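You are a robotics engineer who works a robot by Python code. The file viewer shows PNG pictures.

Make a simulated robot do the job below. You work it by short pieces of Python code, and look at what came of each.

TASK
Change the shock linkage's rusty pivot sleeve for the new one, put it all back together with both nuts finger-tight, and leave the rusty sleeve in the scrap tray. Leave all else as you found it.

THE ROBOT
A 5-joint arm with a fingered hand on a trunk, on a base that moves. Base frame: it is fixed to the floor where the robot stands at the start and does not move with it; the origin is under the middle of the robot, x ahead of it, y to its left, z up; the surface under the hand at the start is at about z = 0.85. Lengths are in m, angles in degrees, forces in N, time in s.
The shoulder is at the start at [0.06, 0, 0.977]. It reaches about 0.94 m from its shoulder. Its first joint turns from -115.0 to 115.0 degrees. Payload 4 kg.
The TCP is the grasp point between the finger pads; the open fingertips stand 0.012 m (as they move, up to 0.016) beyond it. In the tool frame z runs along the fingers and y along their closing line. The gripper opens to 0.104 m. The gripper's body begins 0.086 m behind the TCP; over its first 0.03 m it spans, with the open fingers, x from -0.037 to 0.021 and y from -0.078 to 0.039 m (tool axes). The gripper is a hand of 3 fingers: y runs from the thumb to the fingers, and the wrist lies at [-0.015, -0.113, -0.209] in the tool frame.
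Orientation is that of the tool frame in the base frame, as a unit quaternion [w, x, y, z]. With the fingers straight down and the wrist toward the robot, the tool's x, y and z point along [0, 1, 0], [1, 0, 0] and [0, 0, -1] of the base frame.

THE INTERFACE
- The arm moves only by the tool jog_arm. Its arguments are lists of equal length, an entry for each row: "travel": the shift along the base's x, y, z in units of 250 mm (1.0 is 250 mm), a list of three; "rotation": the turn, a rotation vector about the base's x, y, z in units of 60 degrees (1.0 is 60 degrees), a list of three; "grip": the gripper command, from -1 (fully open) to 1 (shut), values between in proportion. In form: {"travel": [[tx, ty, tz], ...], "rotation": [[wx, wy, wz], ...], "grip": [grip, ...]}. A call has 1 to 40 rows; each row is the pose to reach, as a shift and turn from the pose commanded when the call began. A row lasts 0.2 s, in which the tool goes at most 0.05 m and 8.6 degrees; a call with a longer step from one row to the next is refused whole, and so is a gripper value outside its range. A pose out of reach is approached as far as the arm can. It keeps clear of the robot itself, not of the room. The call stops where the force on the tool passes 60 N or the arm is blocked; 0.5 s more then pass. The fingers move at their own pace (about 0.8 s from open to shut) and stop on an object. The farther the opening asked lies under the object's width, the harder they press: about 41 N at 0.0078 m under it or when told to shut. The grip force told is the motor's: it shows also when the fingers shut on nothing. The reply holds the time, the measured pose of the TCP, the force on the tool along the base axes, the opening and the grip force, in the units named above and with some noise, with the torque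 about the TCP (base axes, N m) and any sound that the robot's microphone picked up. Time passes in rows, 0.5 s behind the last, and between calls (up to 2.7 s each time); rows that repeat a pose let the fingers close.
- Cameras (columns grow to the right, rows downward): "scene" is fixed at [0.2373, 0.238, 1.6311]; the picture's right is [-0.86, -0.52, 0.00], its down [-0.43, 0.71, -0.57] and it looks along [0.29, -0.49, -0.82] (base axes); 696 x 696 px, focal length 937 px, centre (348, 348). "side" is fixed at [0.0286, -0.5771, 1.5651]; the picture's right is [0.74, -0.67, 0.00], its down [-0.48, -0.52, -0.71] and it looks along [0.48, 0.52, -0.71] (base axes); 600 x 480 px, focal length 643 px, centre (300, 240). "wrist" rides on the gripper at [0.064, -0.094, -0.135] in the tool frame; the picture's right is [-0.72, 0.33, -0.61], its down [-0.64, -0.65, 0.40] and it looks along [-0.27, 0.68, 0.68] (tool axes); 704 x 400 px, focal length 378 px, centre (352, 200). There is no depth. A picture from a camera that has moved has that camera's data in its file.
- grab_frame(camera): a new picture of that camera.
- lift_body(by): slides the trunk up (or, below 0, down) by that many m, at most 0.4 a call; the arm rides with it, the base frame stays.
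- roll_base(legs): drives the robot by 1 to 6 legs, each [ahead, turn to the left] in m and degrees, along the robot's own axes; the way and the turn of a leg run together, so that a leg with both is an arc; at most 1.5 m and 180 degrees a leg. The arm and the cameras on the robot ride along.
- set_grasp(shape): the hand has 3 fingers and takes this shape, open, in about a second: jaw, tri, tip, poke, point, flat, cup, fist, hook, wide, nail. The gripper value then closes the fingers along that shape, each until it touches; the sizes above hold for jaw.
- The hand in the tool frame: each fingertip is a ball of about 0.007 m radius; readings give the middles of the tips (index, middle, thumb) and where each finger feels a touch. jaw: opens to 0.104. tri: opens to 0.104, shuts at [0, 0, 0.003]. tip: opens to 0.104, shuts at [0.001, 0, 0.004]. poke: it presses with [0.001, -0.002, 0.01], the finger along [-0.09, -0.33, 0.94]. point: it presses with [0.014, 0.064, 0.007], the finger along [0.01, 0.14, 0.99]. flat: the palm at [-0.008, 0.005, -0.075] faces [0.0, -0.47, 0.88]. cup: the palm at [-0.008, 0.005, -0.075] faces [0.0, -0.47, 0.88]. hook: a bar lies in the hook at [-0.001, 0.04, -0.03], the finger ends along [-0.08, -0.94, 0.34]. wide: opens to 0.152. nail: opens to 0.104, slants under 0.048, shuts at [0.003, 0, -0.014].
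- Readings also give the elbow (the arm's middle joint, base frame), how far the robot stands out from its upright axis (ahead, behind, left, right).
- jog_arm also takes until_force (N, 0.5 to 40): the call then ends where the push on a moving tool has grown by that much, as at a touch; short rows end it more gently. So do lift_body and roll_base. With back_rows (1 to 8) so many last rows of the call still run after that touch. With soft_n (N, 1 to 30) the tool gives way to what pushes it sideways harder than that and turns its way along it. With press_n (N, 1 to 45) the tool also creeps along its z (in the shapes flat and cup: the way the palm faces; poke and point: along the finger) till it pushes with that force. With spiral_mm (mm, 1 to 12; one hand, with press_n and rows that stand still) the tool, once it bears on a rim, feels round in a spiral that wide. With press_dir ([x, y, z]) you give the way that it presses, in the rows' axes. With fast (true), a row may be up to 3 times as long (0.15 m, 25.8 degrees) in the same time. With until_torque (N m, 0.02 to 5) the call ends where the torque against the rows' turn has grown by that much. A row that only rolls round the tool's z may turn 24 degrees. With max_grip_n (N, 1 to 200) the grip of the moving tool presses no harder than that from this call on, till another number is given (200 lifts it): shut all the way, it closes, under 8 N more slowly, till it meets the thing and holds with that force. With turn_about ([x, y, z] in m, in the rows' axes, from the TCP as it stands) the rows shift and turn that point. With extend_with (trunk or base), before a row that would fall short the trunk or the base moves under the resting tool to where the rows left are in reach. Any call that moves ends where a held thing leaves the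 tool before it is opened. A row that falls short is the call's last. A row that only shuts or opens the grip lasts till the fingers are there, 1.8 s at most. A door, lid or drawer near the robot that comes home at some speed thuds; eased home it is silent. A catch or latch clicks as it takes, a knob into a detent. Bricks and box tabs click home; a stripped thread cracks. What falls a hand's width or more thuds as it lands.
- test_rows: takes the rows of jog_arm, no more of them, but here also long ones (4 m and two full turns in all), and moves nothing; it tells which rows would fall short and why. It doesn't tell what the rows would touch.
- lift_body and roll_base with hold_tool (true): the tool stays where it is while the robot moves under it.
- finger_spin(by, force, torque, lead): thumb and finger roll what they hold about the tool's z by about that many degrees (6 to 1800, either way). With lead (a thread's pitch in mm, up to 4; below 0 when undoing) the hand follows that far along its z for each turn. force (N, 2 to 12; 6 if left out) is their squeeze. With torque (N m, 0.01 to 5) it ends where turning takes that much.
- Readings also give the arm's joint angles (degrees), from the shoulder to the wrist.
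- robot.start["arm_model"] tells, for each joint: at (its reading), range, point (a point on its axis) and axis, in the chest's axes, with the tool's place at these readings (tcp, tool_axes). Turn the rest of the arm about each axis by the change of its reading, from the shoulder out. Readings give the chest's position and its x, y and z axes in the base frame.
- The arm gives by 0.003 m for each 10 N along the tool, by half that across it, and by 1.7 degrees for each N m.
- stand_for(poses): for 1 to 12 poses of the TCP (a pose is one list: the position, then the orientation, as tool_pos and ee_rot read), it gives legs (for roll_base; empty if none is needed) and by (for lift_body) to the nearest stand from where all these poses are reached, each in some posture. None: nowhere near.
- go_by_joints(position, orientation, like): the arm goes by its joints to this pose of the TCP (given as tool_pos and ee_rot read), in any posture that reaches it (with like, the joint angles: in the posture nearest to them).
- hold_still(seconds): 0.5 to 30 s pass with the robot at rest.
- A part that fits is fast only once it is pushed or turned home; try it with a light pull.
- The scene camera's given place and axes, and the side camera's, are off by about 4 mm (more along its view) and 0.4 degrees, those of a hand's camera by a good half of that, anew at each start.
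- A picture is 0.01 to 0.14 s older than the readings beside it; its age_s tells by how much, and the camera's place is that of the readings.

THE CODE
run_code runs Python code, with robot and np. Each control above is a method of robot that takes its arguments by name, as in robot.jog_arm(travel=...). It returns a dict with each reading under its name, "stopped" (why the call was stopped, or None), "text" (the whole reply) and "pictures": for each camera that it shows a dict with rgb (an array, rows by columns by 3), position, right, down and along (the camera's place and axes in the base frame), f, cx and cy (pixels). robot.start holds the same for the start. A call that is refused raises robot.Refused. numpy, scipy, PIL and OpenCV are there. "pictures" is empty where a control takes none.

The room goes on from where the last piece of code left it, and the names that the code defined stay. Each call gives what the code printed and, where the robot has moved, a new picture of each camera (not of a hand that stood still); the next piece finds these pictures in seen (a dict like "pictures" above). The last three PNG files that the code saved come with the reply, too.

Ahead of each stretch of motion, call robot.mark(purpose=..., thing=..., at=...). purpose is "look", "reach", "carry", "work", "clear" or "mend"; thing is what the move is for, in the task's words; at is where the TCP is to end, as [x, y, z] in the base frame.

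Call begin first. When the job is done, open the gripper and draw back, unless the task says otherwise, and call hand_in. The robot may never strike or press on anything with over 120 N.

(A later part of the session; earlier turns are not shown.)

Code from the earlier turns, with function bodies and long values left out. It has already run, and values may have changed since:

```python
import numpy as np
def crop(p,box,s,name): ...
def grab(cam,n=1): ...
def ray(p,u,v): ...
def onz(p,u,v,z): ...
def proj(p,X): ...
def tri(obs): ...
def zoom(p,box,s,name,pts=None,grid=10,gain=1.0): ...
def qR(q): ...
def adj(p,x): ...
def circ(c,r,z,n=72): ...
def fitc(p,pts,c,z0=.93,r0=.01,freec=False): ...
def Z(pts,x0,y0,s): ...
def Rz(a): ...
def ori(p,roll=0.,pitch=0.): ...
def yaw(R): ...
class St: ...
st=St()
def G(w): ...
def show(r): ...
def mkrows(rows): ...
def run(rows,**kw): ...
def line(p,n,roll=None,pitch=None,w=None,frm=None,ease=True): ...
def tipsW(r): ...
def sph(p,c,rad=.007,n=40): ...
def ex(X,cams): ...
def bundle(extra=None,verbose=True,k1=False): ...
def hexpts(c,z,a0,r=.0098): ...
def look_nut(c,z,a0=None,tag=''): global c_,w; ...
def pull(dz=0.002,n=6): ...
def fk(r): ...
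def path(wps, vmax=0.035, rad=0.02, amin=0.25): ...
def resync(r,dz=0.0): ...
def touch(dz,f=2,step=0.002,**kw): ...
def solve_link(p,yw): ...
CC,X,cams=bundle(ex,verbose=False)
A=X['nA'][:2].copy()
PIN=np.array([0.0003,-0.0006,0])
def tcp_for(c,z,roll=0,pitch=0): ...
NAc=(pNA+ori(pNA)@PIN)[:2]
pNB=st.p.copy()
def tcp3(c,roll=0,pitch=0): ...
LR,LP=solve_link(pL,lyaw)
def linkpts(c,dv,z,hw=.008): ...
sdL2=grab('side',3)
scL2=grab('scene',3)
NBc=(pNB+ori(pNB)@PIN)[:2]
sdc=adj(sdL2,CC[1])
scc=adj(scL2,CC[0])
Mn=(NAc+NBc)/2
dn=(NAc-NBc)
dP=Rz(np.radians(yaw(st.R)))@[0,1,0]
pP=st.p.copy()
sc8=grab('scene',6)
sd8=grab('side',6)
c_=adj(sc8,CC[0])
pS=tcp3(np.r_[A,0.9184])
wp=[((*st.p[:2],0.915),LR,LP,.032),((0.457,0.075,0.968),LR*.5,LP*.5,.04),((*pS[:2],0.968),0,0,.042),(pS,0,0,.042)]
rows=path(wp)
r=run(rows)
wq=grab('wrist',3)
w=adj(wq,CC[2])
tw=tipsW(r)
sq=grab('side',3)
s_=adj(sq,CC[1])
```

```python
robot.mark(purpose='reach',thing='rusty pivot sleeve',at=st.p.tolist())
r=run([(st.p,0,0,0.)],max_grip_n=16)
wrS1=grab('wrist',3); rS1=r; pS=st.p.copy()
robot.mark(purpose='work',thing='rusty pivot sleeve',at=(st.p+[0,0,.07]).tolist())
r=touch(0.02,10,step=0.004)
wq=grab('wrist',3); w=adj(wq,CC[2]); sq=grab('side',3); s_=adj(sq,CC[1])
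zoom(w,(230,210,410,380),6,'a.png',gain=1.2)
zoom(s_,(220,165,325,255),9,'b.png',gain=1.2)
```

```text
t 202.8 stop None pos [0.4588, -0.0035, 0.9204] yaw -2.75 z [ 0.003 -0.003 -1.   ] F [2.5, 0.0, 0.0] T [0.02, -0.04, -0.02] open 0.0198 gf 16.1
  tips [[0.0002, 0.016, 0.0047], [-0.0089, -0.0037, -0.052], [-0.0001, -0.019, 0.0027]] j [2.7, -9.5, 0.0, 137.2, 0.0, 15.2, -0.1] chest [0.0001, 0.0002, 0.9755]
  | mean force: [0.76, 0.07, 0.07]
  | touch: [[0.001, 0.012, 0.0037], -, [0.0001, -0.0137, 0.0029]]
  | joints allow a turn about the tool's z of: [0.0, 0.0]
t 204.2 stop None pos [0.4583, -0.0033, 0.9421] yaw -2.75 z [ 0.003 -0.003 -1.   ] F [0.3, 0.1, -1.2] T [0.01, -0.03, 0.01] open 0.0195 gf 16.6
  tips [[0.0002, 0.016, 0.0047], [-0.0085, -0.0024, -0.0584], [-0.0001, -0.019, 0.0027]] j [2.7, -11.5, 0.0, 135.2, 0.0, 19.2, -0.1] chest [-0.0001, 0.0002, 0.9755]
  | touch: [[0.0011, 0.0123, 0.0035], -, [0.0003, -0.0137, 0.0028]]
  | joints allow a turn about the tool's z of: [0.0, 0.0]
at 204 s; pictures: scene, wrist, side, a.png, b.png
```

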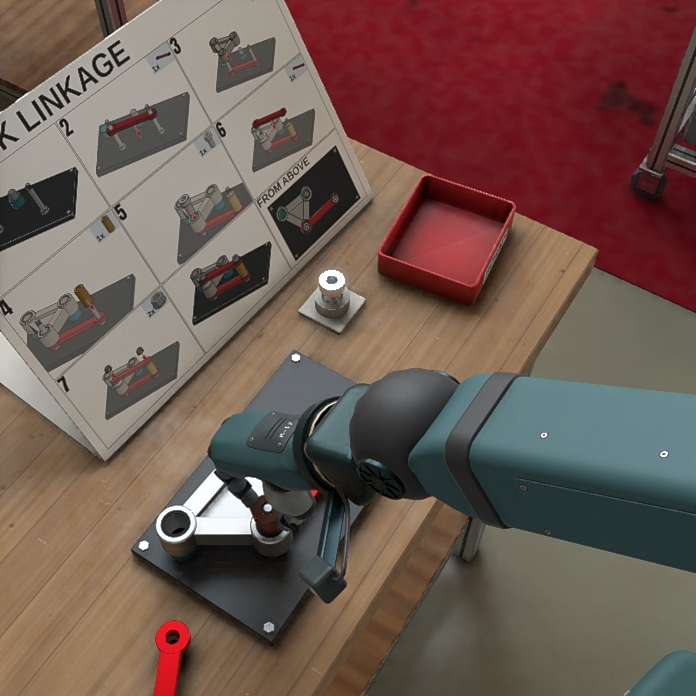

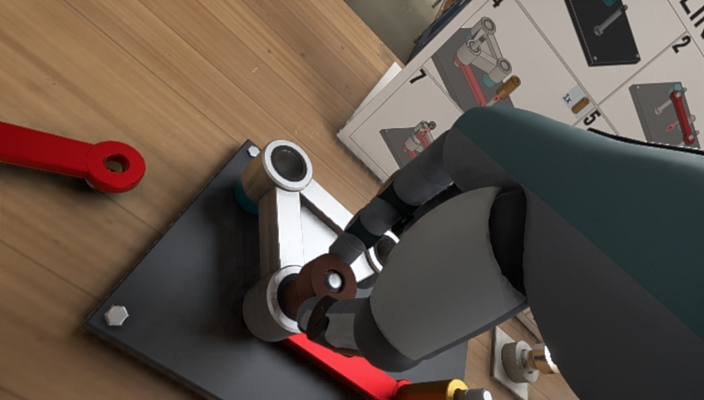

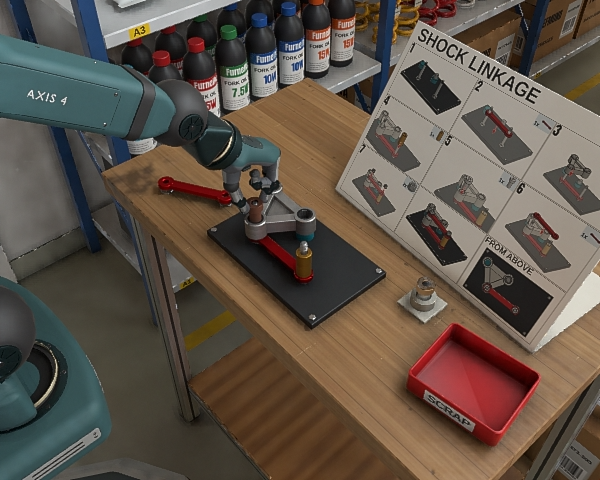

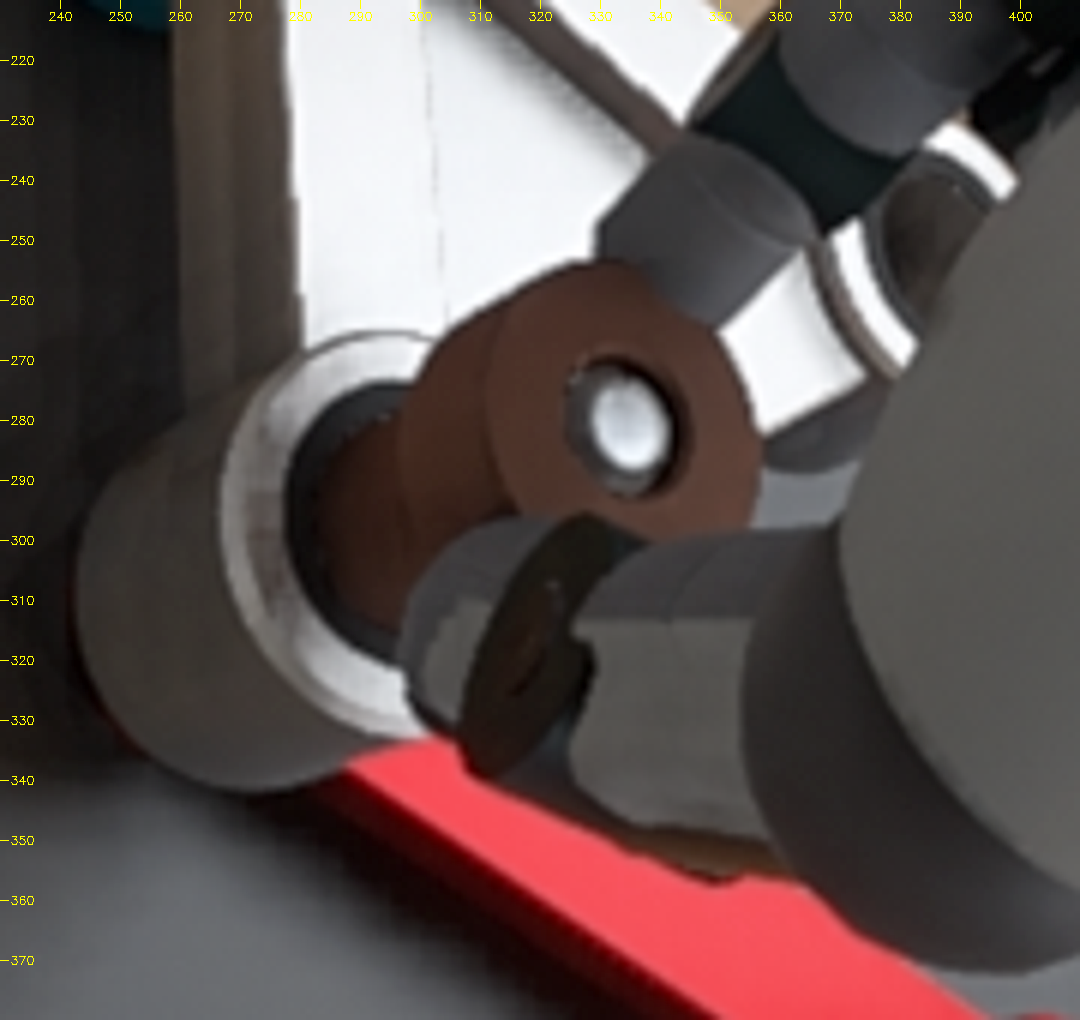

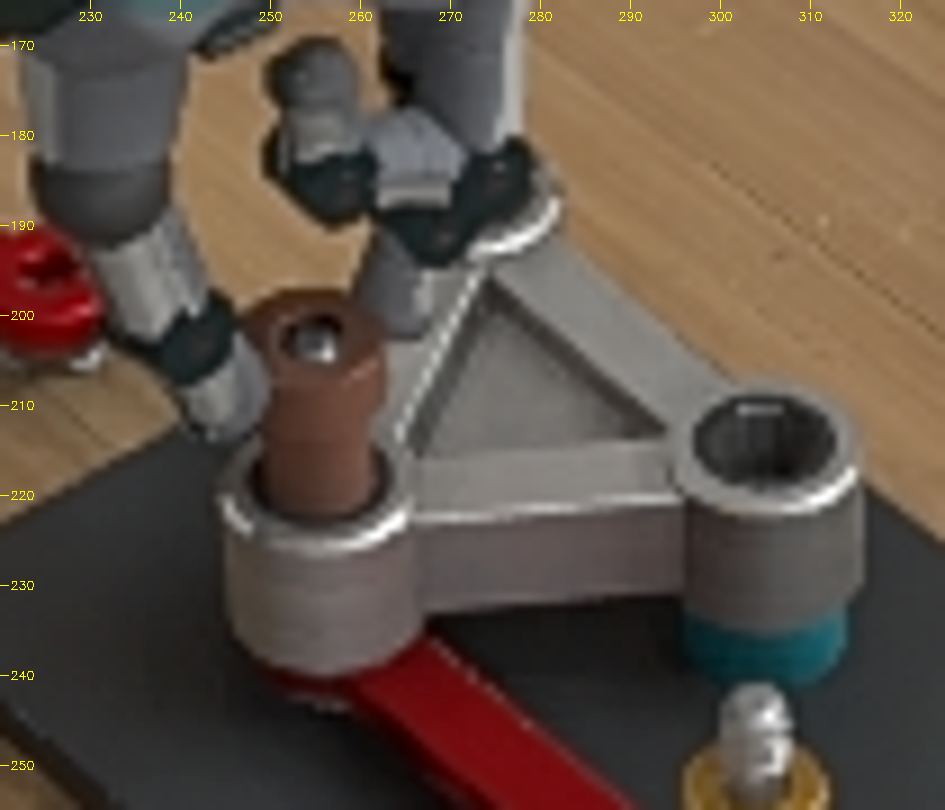

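```python
wrS2=wq; pS2=st.p.copy()
Tr=np.array([0.486,-0.383])
wp=[((*st.p[:2],1.012),0,0,0),((0.478,-0.33,0.99),0,0,0),((*Tr,0.95),0,0,0),((*Tr,0.905),0,0,0)]
r_up=line((*st.p[:2],0.988),6,ease=False)
p_keep=st.p.copy(); st.p=np.array(r_up[-1][0]); rows=r_up+path(wp,vmax=0.04,rad=0.02,amin=0.45); st.p=p_keep
t=robot.test_rows(**mkrows(rows)); print(len(rows),t['text'])
print(np.array([q[0] for q in rows]))
```

```text
25 every row is in reach
fingertips at the last pose, as now bent (base frame): [[0.499, -0.393, 0.901], [0.479, -0.388, 0.963], [0.473, -0.37, 0.902]]
[[ 0.458  -0.0043  0.9494]
 [ 0.458  -0.0043  0.9571]
 [ 0.458  -0.0043  0.9648]
 [ 0.458  -0.0043  0.9726]
 [ 0.458  -0.0043  0.9803]
 [ 0.458  -0.0043  0.988 ]
 [ 0.458  -0.0043  0.9991]
 [ 0.4584 -0.0105  1.0092]
 [ 0.4594 -0.0261  1.0105]
 [ 0.4606 -0.0457  1.0092]
 [ 0.462  -0.0692  1.0076]
 [ 0.4637 -0.0964  1.0058]
 [ 0.4656 -0.1269  1.0037]
 [ 0.4676 -0.1599  1.0015]
 [ 0.4697 -0.1945  0.9992]
 [ 0.4718 -0.2296  0.9968]
 [ 0.474  -0.2641  0.9944]
 [ 0.476  -0.2971  0.9922]
 [ 0.4781 -0.3273  0.988 ]
 [ 0.4811 -0.3507  0.9744]
 [ 0.4839 -0.3693  0.9602]
 [ 0.4856 -0.3805  0.9445]
 [ 0.486  -0.383   0.9289]
 [ 0.486  -0.383   0.9161]
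 [ 0.486  -0.383   0.905 ]]
at 204 s; pictures: scene, wrist, side
```

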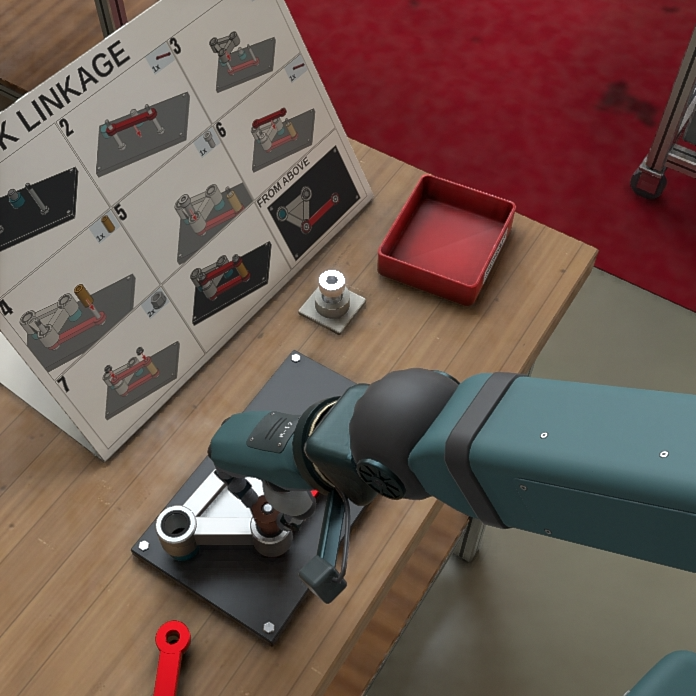

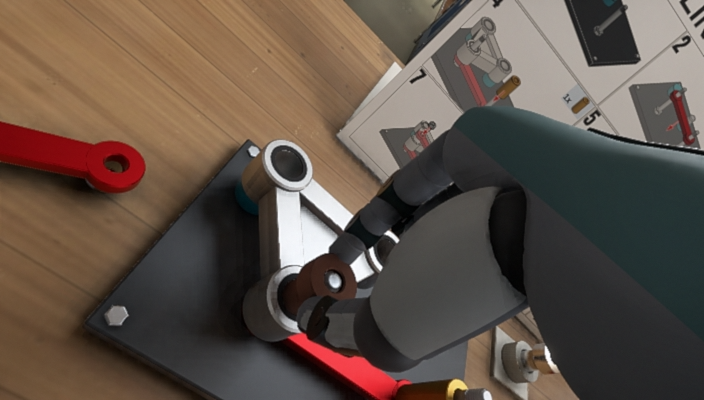

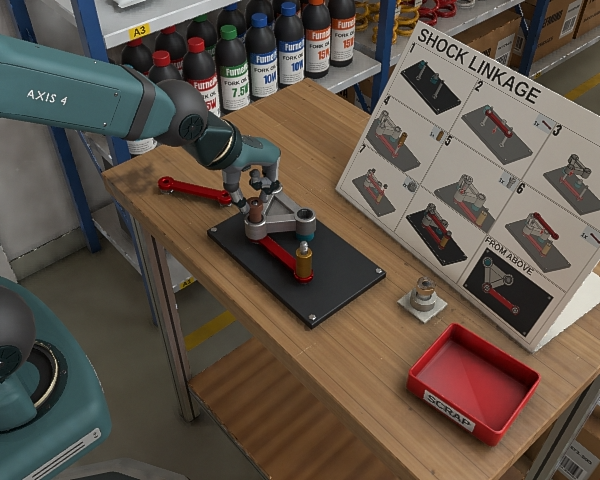

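```python
robot.mark(purpose='carry',thing='rusty pivot sleeve',at=[*Tr.tolist(),0.896])
wp=[((*st.p[:2],1.004),0,0,0),((0.478,-0.33,0.985),0,0,0),((*Tr,0.95),0,0,0),((*Tr,0.903),0,0,0)]
r_up=line((*st.p[:2],0.988),6,ease=False)
p_keep=st.p.copy(); st.p=np.array(r_up[-1][0]); rows=r_up+path(wp,vmax=0.04,rad=0.02,amin=0.35); st.p=p_keep
r=run(rows,max_grip_n=16)
r=touch(-0.014,2.5)
sc9=grab('scene',6); sd9=grab('side',6); wr9=grab('wrist',3); c_=adj(sc9,CC[0]); s_=adj(sd9,CC[1])
zoom(c_,(240,490,305,565),13,'a.png',pts=np.r_[proj(c_,circ(A,.0125,.910,40)),proj(c_,circ(A,.0095,.910,40))],gain=1.3)
zoom(s_,(235,190,285,250),16,'b.png',pts=np.r_[proj(s_,circ(A,.0125,.910,40))],gain=1.3)
```

```text
t 209.8 stop None pos [0.4859, -0.3842, 0.9033] yaw -43.23 z [ 0.001 -0.002 -1.   ] F [-0.1, -0.7, -0.3] T [0.01, -0.02, 0.01] open 0.02 gf 16.1
  tips [[0.0002, 0.016, 0.0047], [-0.0085, -0.0024, -0.0584], [0.0002, -0.0191, 0.0016]] j [43.5, 19.1, 0.0, 105.6, 0.0, 18.2, -0.1] chest [-0.0001, 0.0001, 0.9755]
  | touch: [[0.0, 0.0115, 0.0038], -, [0.001, -0.014, 0.0022]]
  | joints allow a turn about the tool's z of: [0.0, 0.0]
t 211.5 stop stopped in row 6: the force on the tool changed by as much as was asked; the commanded pose now lies on the row's line, as far along as the tool got pos [0.4862, -0.3836, 0.8965] yaw -43.48 z [-0.001 -0.003 -1.   ] F [-0.5, 0.2, -0.5] T [0.02, 0.01, -0.01] open 0.02 gf 16.6
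  tips [[0.0002, 0.016, 0.0047], [-0.0085, -0.0024, -0.0584], [0.0002, -0.0191, 0.0016]] j [43.5, 19.9, 0.0, 106.0, 0.0, 17.0, -0.1] chest [-0.0001, 0.0001, 0.9755]
  | touch: [[0.0012, 0.0117, 0.0048], -, [0.001, -0.0148, 0.0021]]
  | joints allow a turn about the tool's z of: [0.0, 0.0]
  | stopped in row 6: the force on the tool changed by as much as was asked; the commanded pose now lies on the row's line, as far along as the tool got
  resync [ 0.4864 -0.3836  0.896 ]
at 212 s; pictures: scene, wrist, side, a.png, b.png
```

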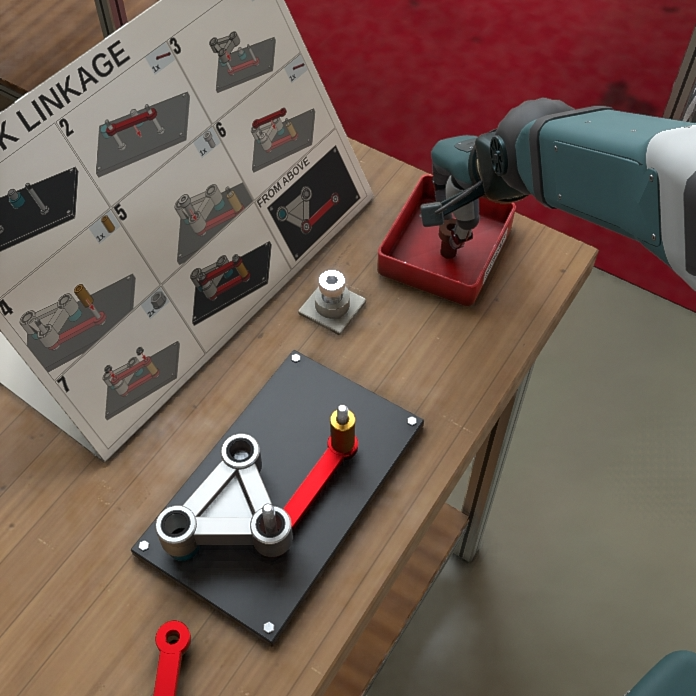

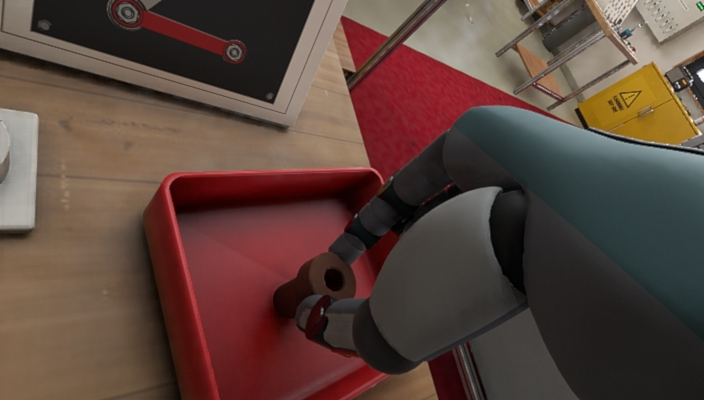

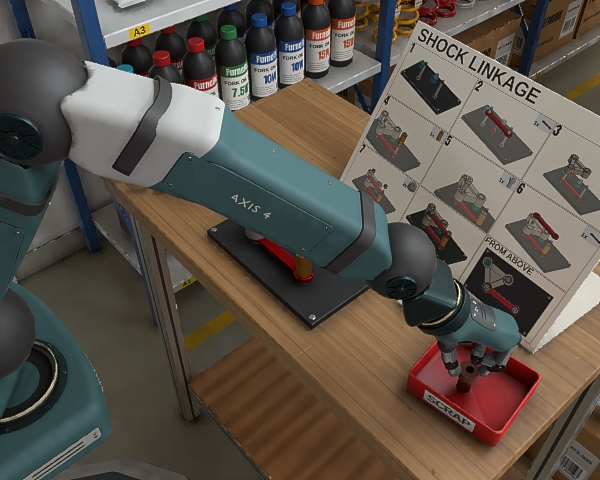

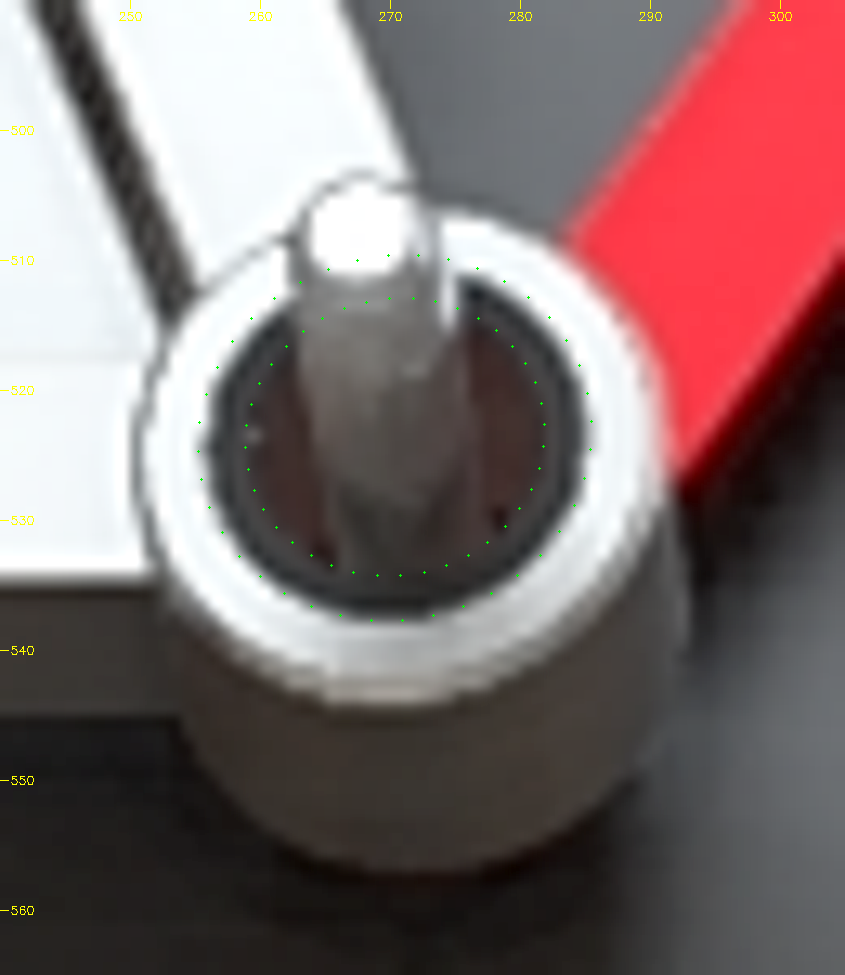

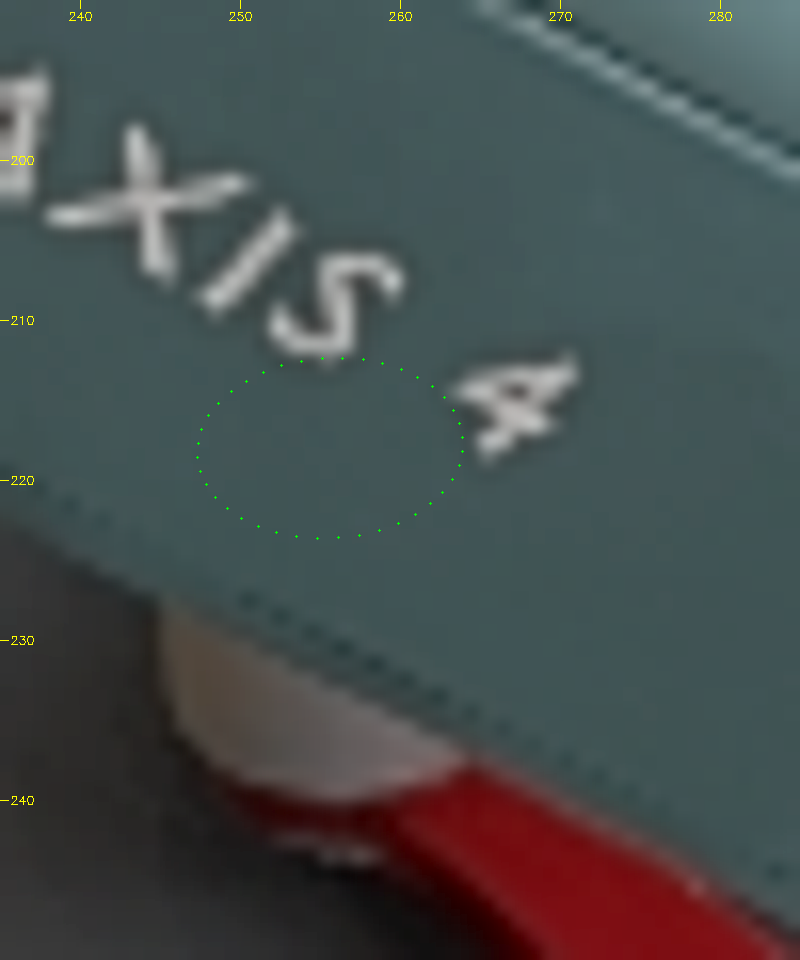

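```python
N=X['new']; pN=tcp3(np.r_[N[:2],N[2]-0.0038]); print(pN)
robot.mark(purpose='clear',thing='rusty pivot sleeve',at=[*st.p[:2].tolist(),0.93])
r=run([(st.p,0,0,0.042)])
robot.mark(purpose='reach',thing='new pivot sleeve',at=pN.tolist())
wp=[((*st.p[:2],0.94),0,0,.042),((*pN[:2],0.94),0,0,.042),(pN,0,0,.042)]
rows=path(wp); print(len(rows),robot.test_rows(**mkrows(rows))['text'])
r=run(rows); print(st.p,fk(r)[0])
wq=grab('wrist',3); w=adj(wq,CC[2]); tw=tipsW(r); wrN0=wq
sq=grab('scene',3); c_=adj(sq,CC[0])
zoom(w,(270,210,410,360),7,'a.png',pts=np.r_[proj(w,circ(N,.0125,N[2],40)),sph(w,tw[0]),sph(w,tw[2])],gain=1.2)
zoom(c_,(290,240,380,335),10,'b.png',pts=np.r_[sph(c_,tw[0]),sph(c_,tw[2])],gain=1.2)
```

```text
[ 0.5546 -0.2572  0.8983]
t 212.8 stop None pos [0.4863, -0.3837, 0.8966] yaw -43.48 z [-0.001 -0.003 -1.   ] F [-0.3, -0.3, 0.9] T [0.01, 0.01, -0.05] open 0.0446 gf 0.0
  tips [[0.001, 0.0281, 0.0038], [-0.0087, -0.0039, -0.048], [0.0004, -0.0291, 0.0029]] j [43.5, 19.9, 0.0, 106.0, 0.0, 17.0, -0.2] chest [-0.0001, 0.0001, 0.9755]
  | mean force: [-0.02, -0.16, 0.29]
  | joints allow a turn about the tool's z of: [0.0, 0.0]
12 every row is in reach
fingertips at the last pose, as now bent (base frame): [[0.58, -0.269, 0.894], [0.547, -0.263, 0.946], [0.529, -0.243, 0.895]]
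t 215.5 stop None pos [0.5547, -0.2564, 0.8985] yaw -29.07 z [-0.005  0.004 -1.   ] F [-0.3, 0.8, -0.2] T [-0.01, -0.01, -0.02] open 0.0448 gf 0.0
  tips [[0.001, 0.0281, 0.0038], [-0.0086, -0.0036, -0.0475], [0.0004, -0.0291, 0.0029]] j [29.0, 17.4, 0.0, 109.1, 0.0, 16.9, -0.1] chest [0.0001, -0.0, 0.9755]
  | joints allow a turn about the tool's z of: [0.0, 0.0]
[ 0.5546 -0.2572  0.8983] [ 0.554  -0.2565  0.8973]
at 216 s; pictures: scene, wrist, side, a.png, b.png
```

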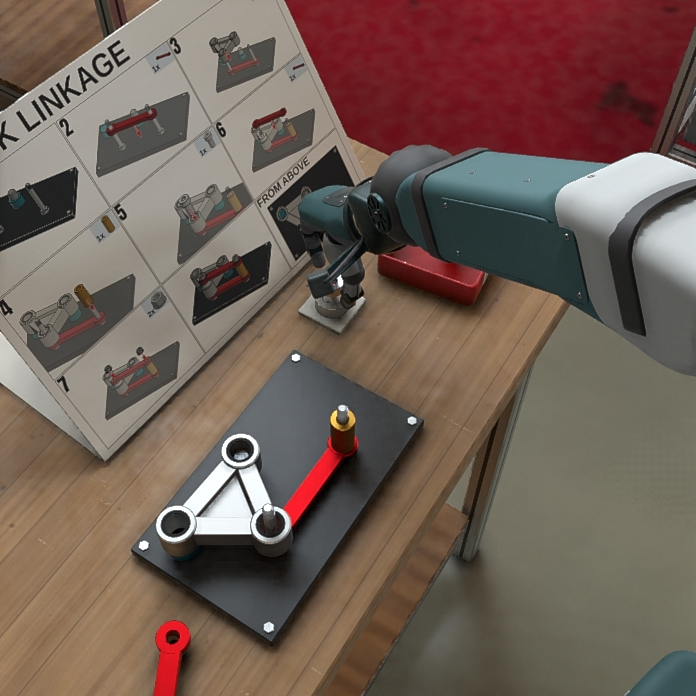

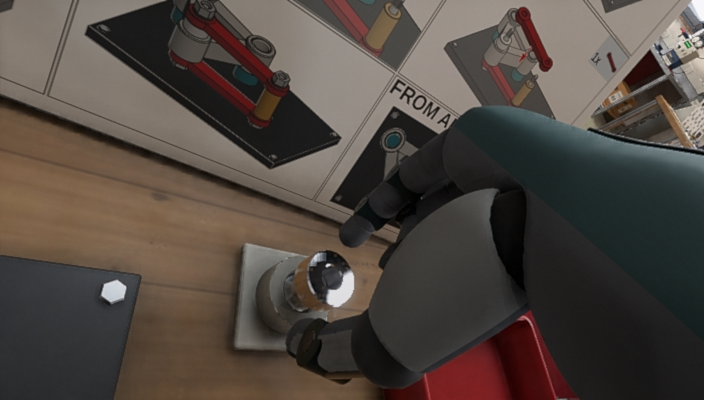

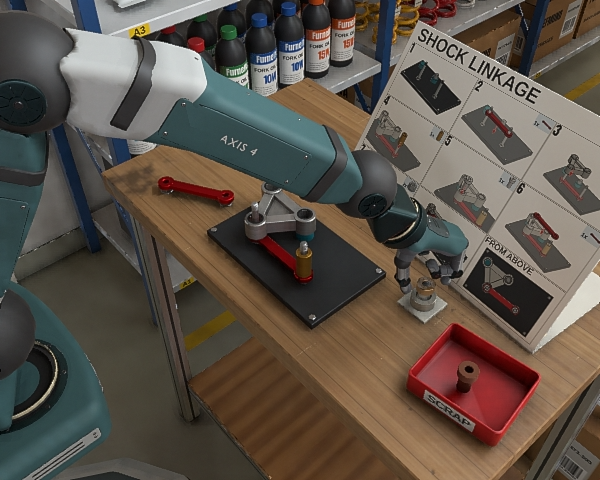

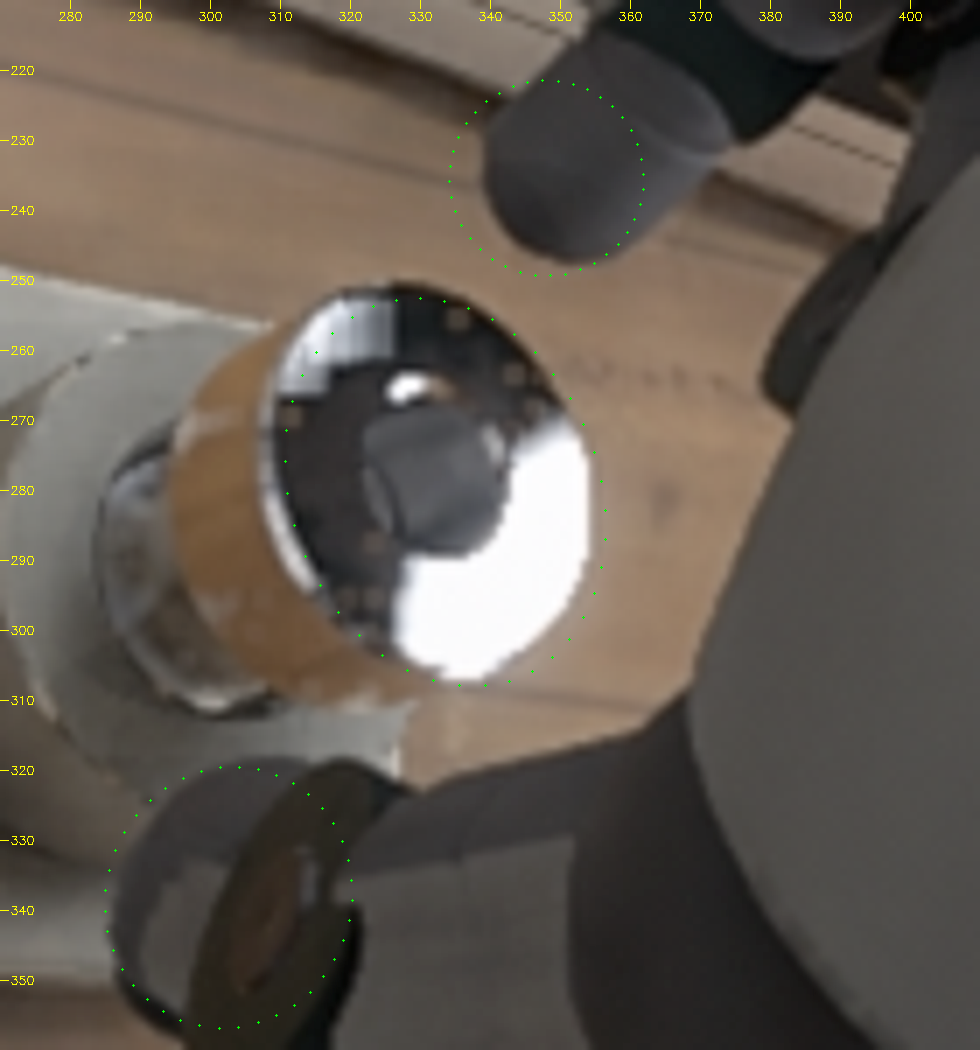

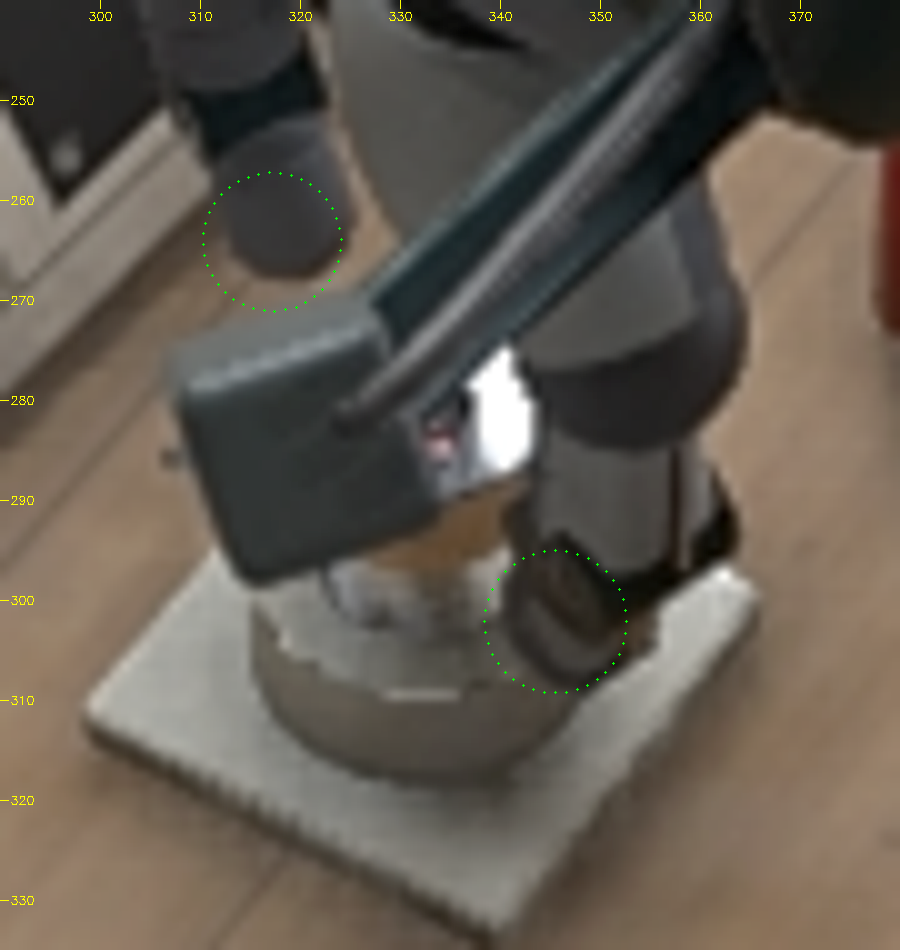

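```python
p=st.p+st.R@np.array([0.0013,-0.0006,0.0004])
robot.mark(purpose='reach',thing='new pivot sleeve',at=p.tolist())
r=run([(p,0,0,0.042),(p,0,0,0.)],max_grip_n=16)
wrN1=grab('wrist',3); pN=st.p.copy()
zoom(wrN1,(270,210,410,360),6,'a.png',gain=1.2)
zoom(wrS1,(270,210,410,360),6,'b.png',gain=1.2)
```

```text
t 217.6 stop None pos [0.554, -0.2551, 0.8968] yaw -28.92 z [-0.003  0.005 -1.   ] F [0.0, 0.4, -0.5] T [0.02, 0.03, 0.01] open 0.0231 gf 16.0
  tips [[0.0013, 0.0164, 0.0036], [-0.0084, -0.0029, -0.0514], [-0.0003, -0.0183, 0.0026]] j [28.9, 17.5, 0.0, 109.2, 0.0, 16.7, 0.0] chest [-0.0, 0.0001, 0.9755]
  | touch: [[-0.0002, 0.0131, 0.0022], -, [0.0009, -0.0129, 0.0013]]
  | joints allow a turn about the tool's z of: [0.0, 0.0]
at 218 s; pictures: scene, wrist, side, a.png, b.png
```

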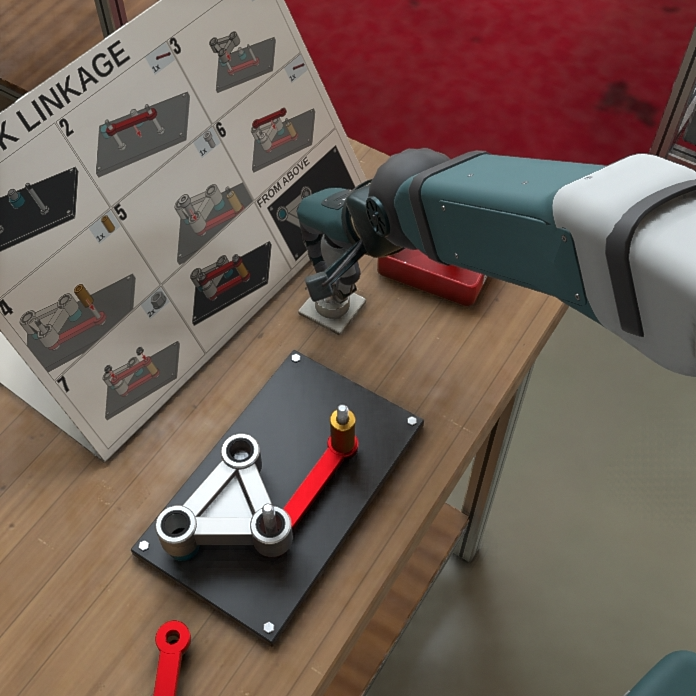

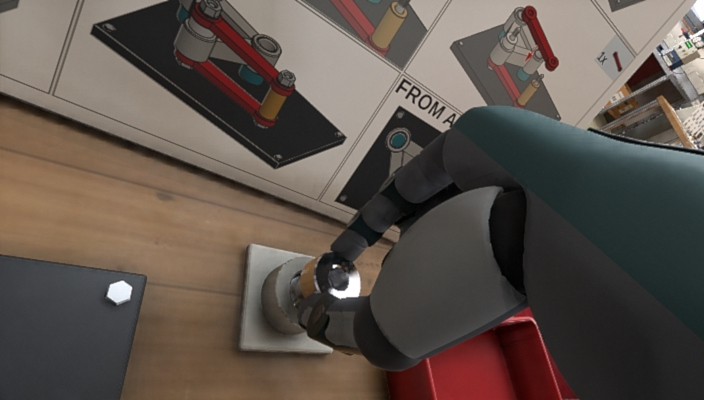

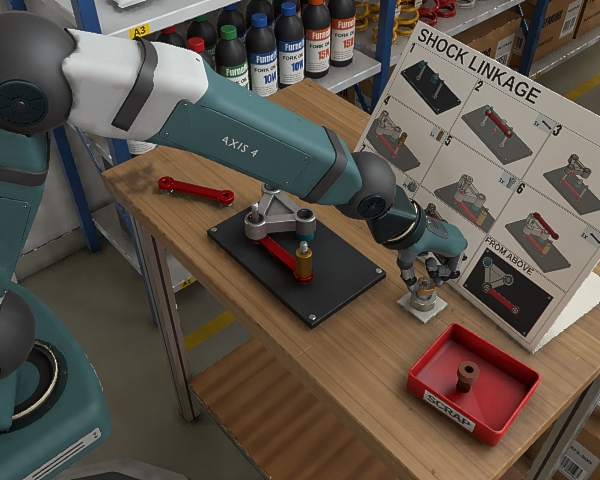

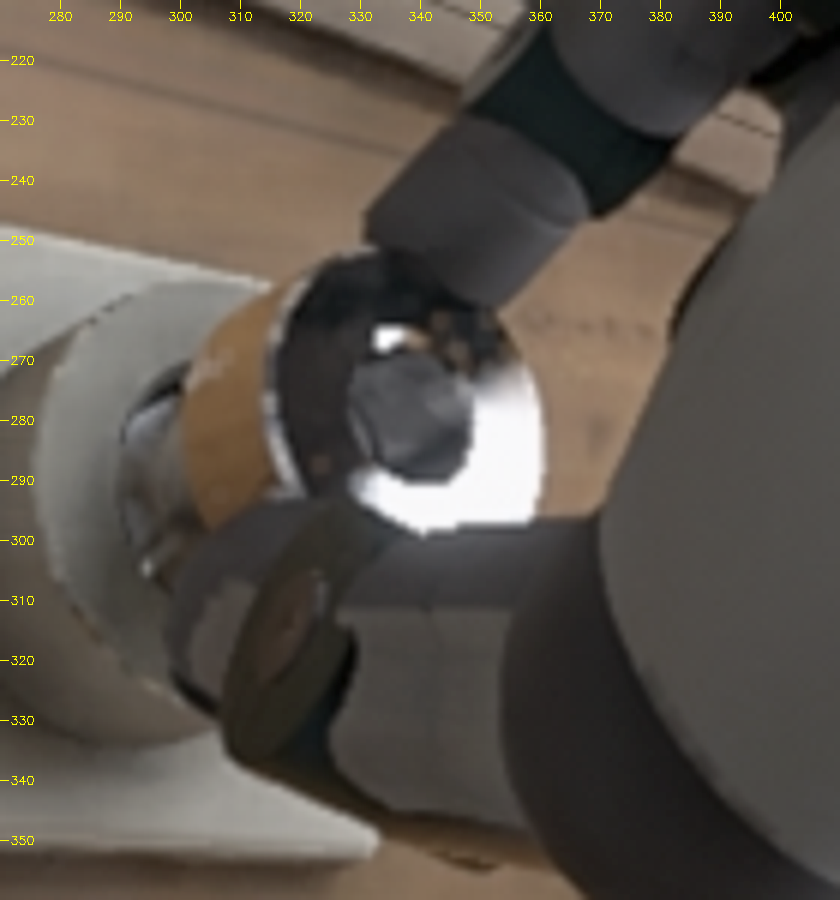

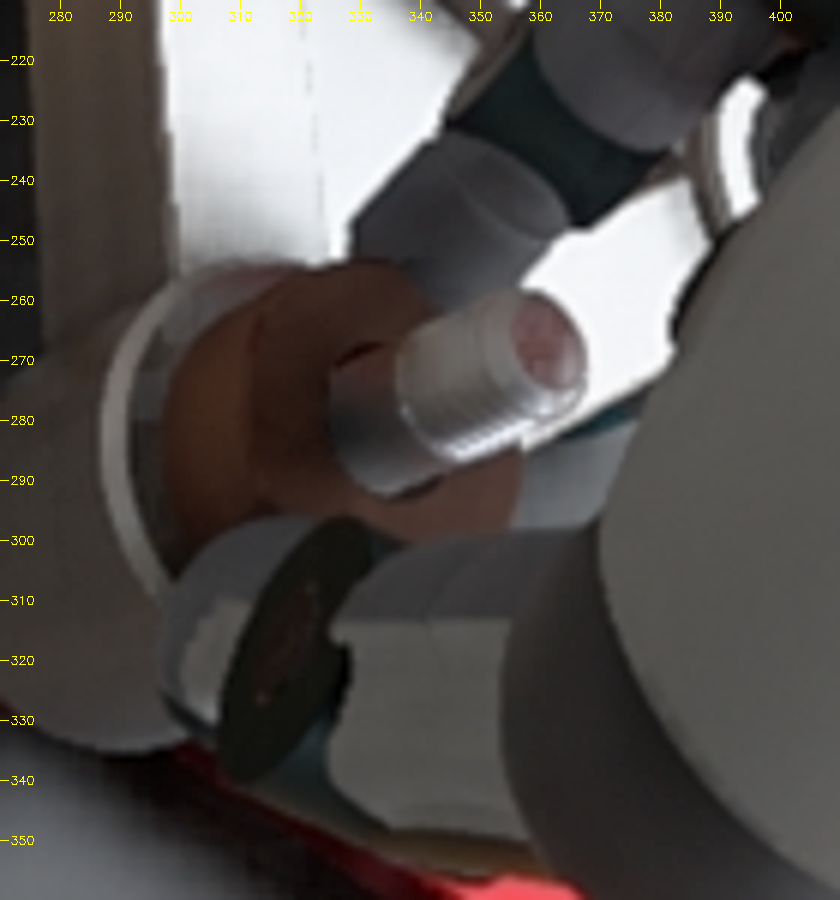

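```python
tgt=np.r_[pS2[:2]+[-0.0008,0.0004],0.987]
robot.mark(purpose='carry',thing='new pivot sleeve',at=[*tgt[:2].tolist(),0.921])
r_up=line((*st.p[:2],0.922),4,ease=False)
wp=[((*st.p[:2],0.96),0,0,0),((0.52,-0.17,1.0),0,0,0),((*tgt[:2],1.002),0,0,0),(tgt,0,0,0)]
p_keep=st.p.copy(); st.p=np.array(r_up[-1][0]); rows=r_up+path(wp,vmax=0.035,rad=0.025,amin=0.3); st.p=p_keep
print(len(rows),robot.test_rows(**mkrows(rows))['text'])
r=run(rows,max_grip_n=16); print(st.p,fk(r)[0])
def look_sleeve(ztop):
    global w,c_,s_
    w=adj(grab('wrist',4),CC[2]); c_=adj(grab('scene',5),CC[0]); s_=adj(grab('side',5),CC[1])
    P=np.r_[circ(A,.0125,ztop,30),circ(A,.009,ztop-.042,30),circ(A,.0035,.9405,12)]
    zoom(w,(240,235,380,355),8,'a.png',pts=proj(w,P),gain=1.2)
    zoom(c_,(235,455,305,545),11,'b.png',pts=proj(c_,P),gain=1.2)
    zoom(s_,(225,160,285,230),14,'c.png',pts=proj(s_,P),gain=1.2)
look_sleeve(st.p[2]+.002)
```

```text
21 every row is in reach
fingertips at the last pose, as now bent (base frame): [[0.474, -0.003, 0.984], [0.454, -0.011, 1.039], [0.439, -0.003, 0.985]]
t 222.2 stop None pos [0.4573, -0.003, 0.9863] yaw -2.43 z [-0.002 -0.004 -1.   ] F [0.2, -0.2, -1.3] T [0.01, 0.0, 0.0] open 0.0232 gf 16.1
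  tips [[0.0013, 0.0164, 0.0036], [-0.0079, -0.0029, -0.0577], [-0.0003, -0.0183, 0.0026]] j [2.7, -15.2, 0.0, 130.4, 0.0, 27.9, -0.3] chest [-0.0, 0.0002, 0.9755]
  | touch: [[0.0, 0.013, 0.003], -, [0.0001, -0.013, 0.0015]]
  | joints allow a turn about the tool's z of: [0.0, 0.0]
[ 0.4572 -0.0039  0.987 ] [ 0.4572 -0.0036  0.9862]
at 222 s; pictures: scene, wrist, side, a.png, b.png, c.png
```

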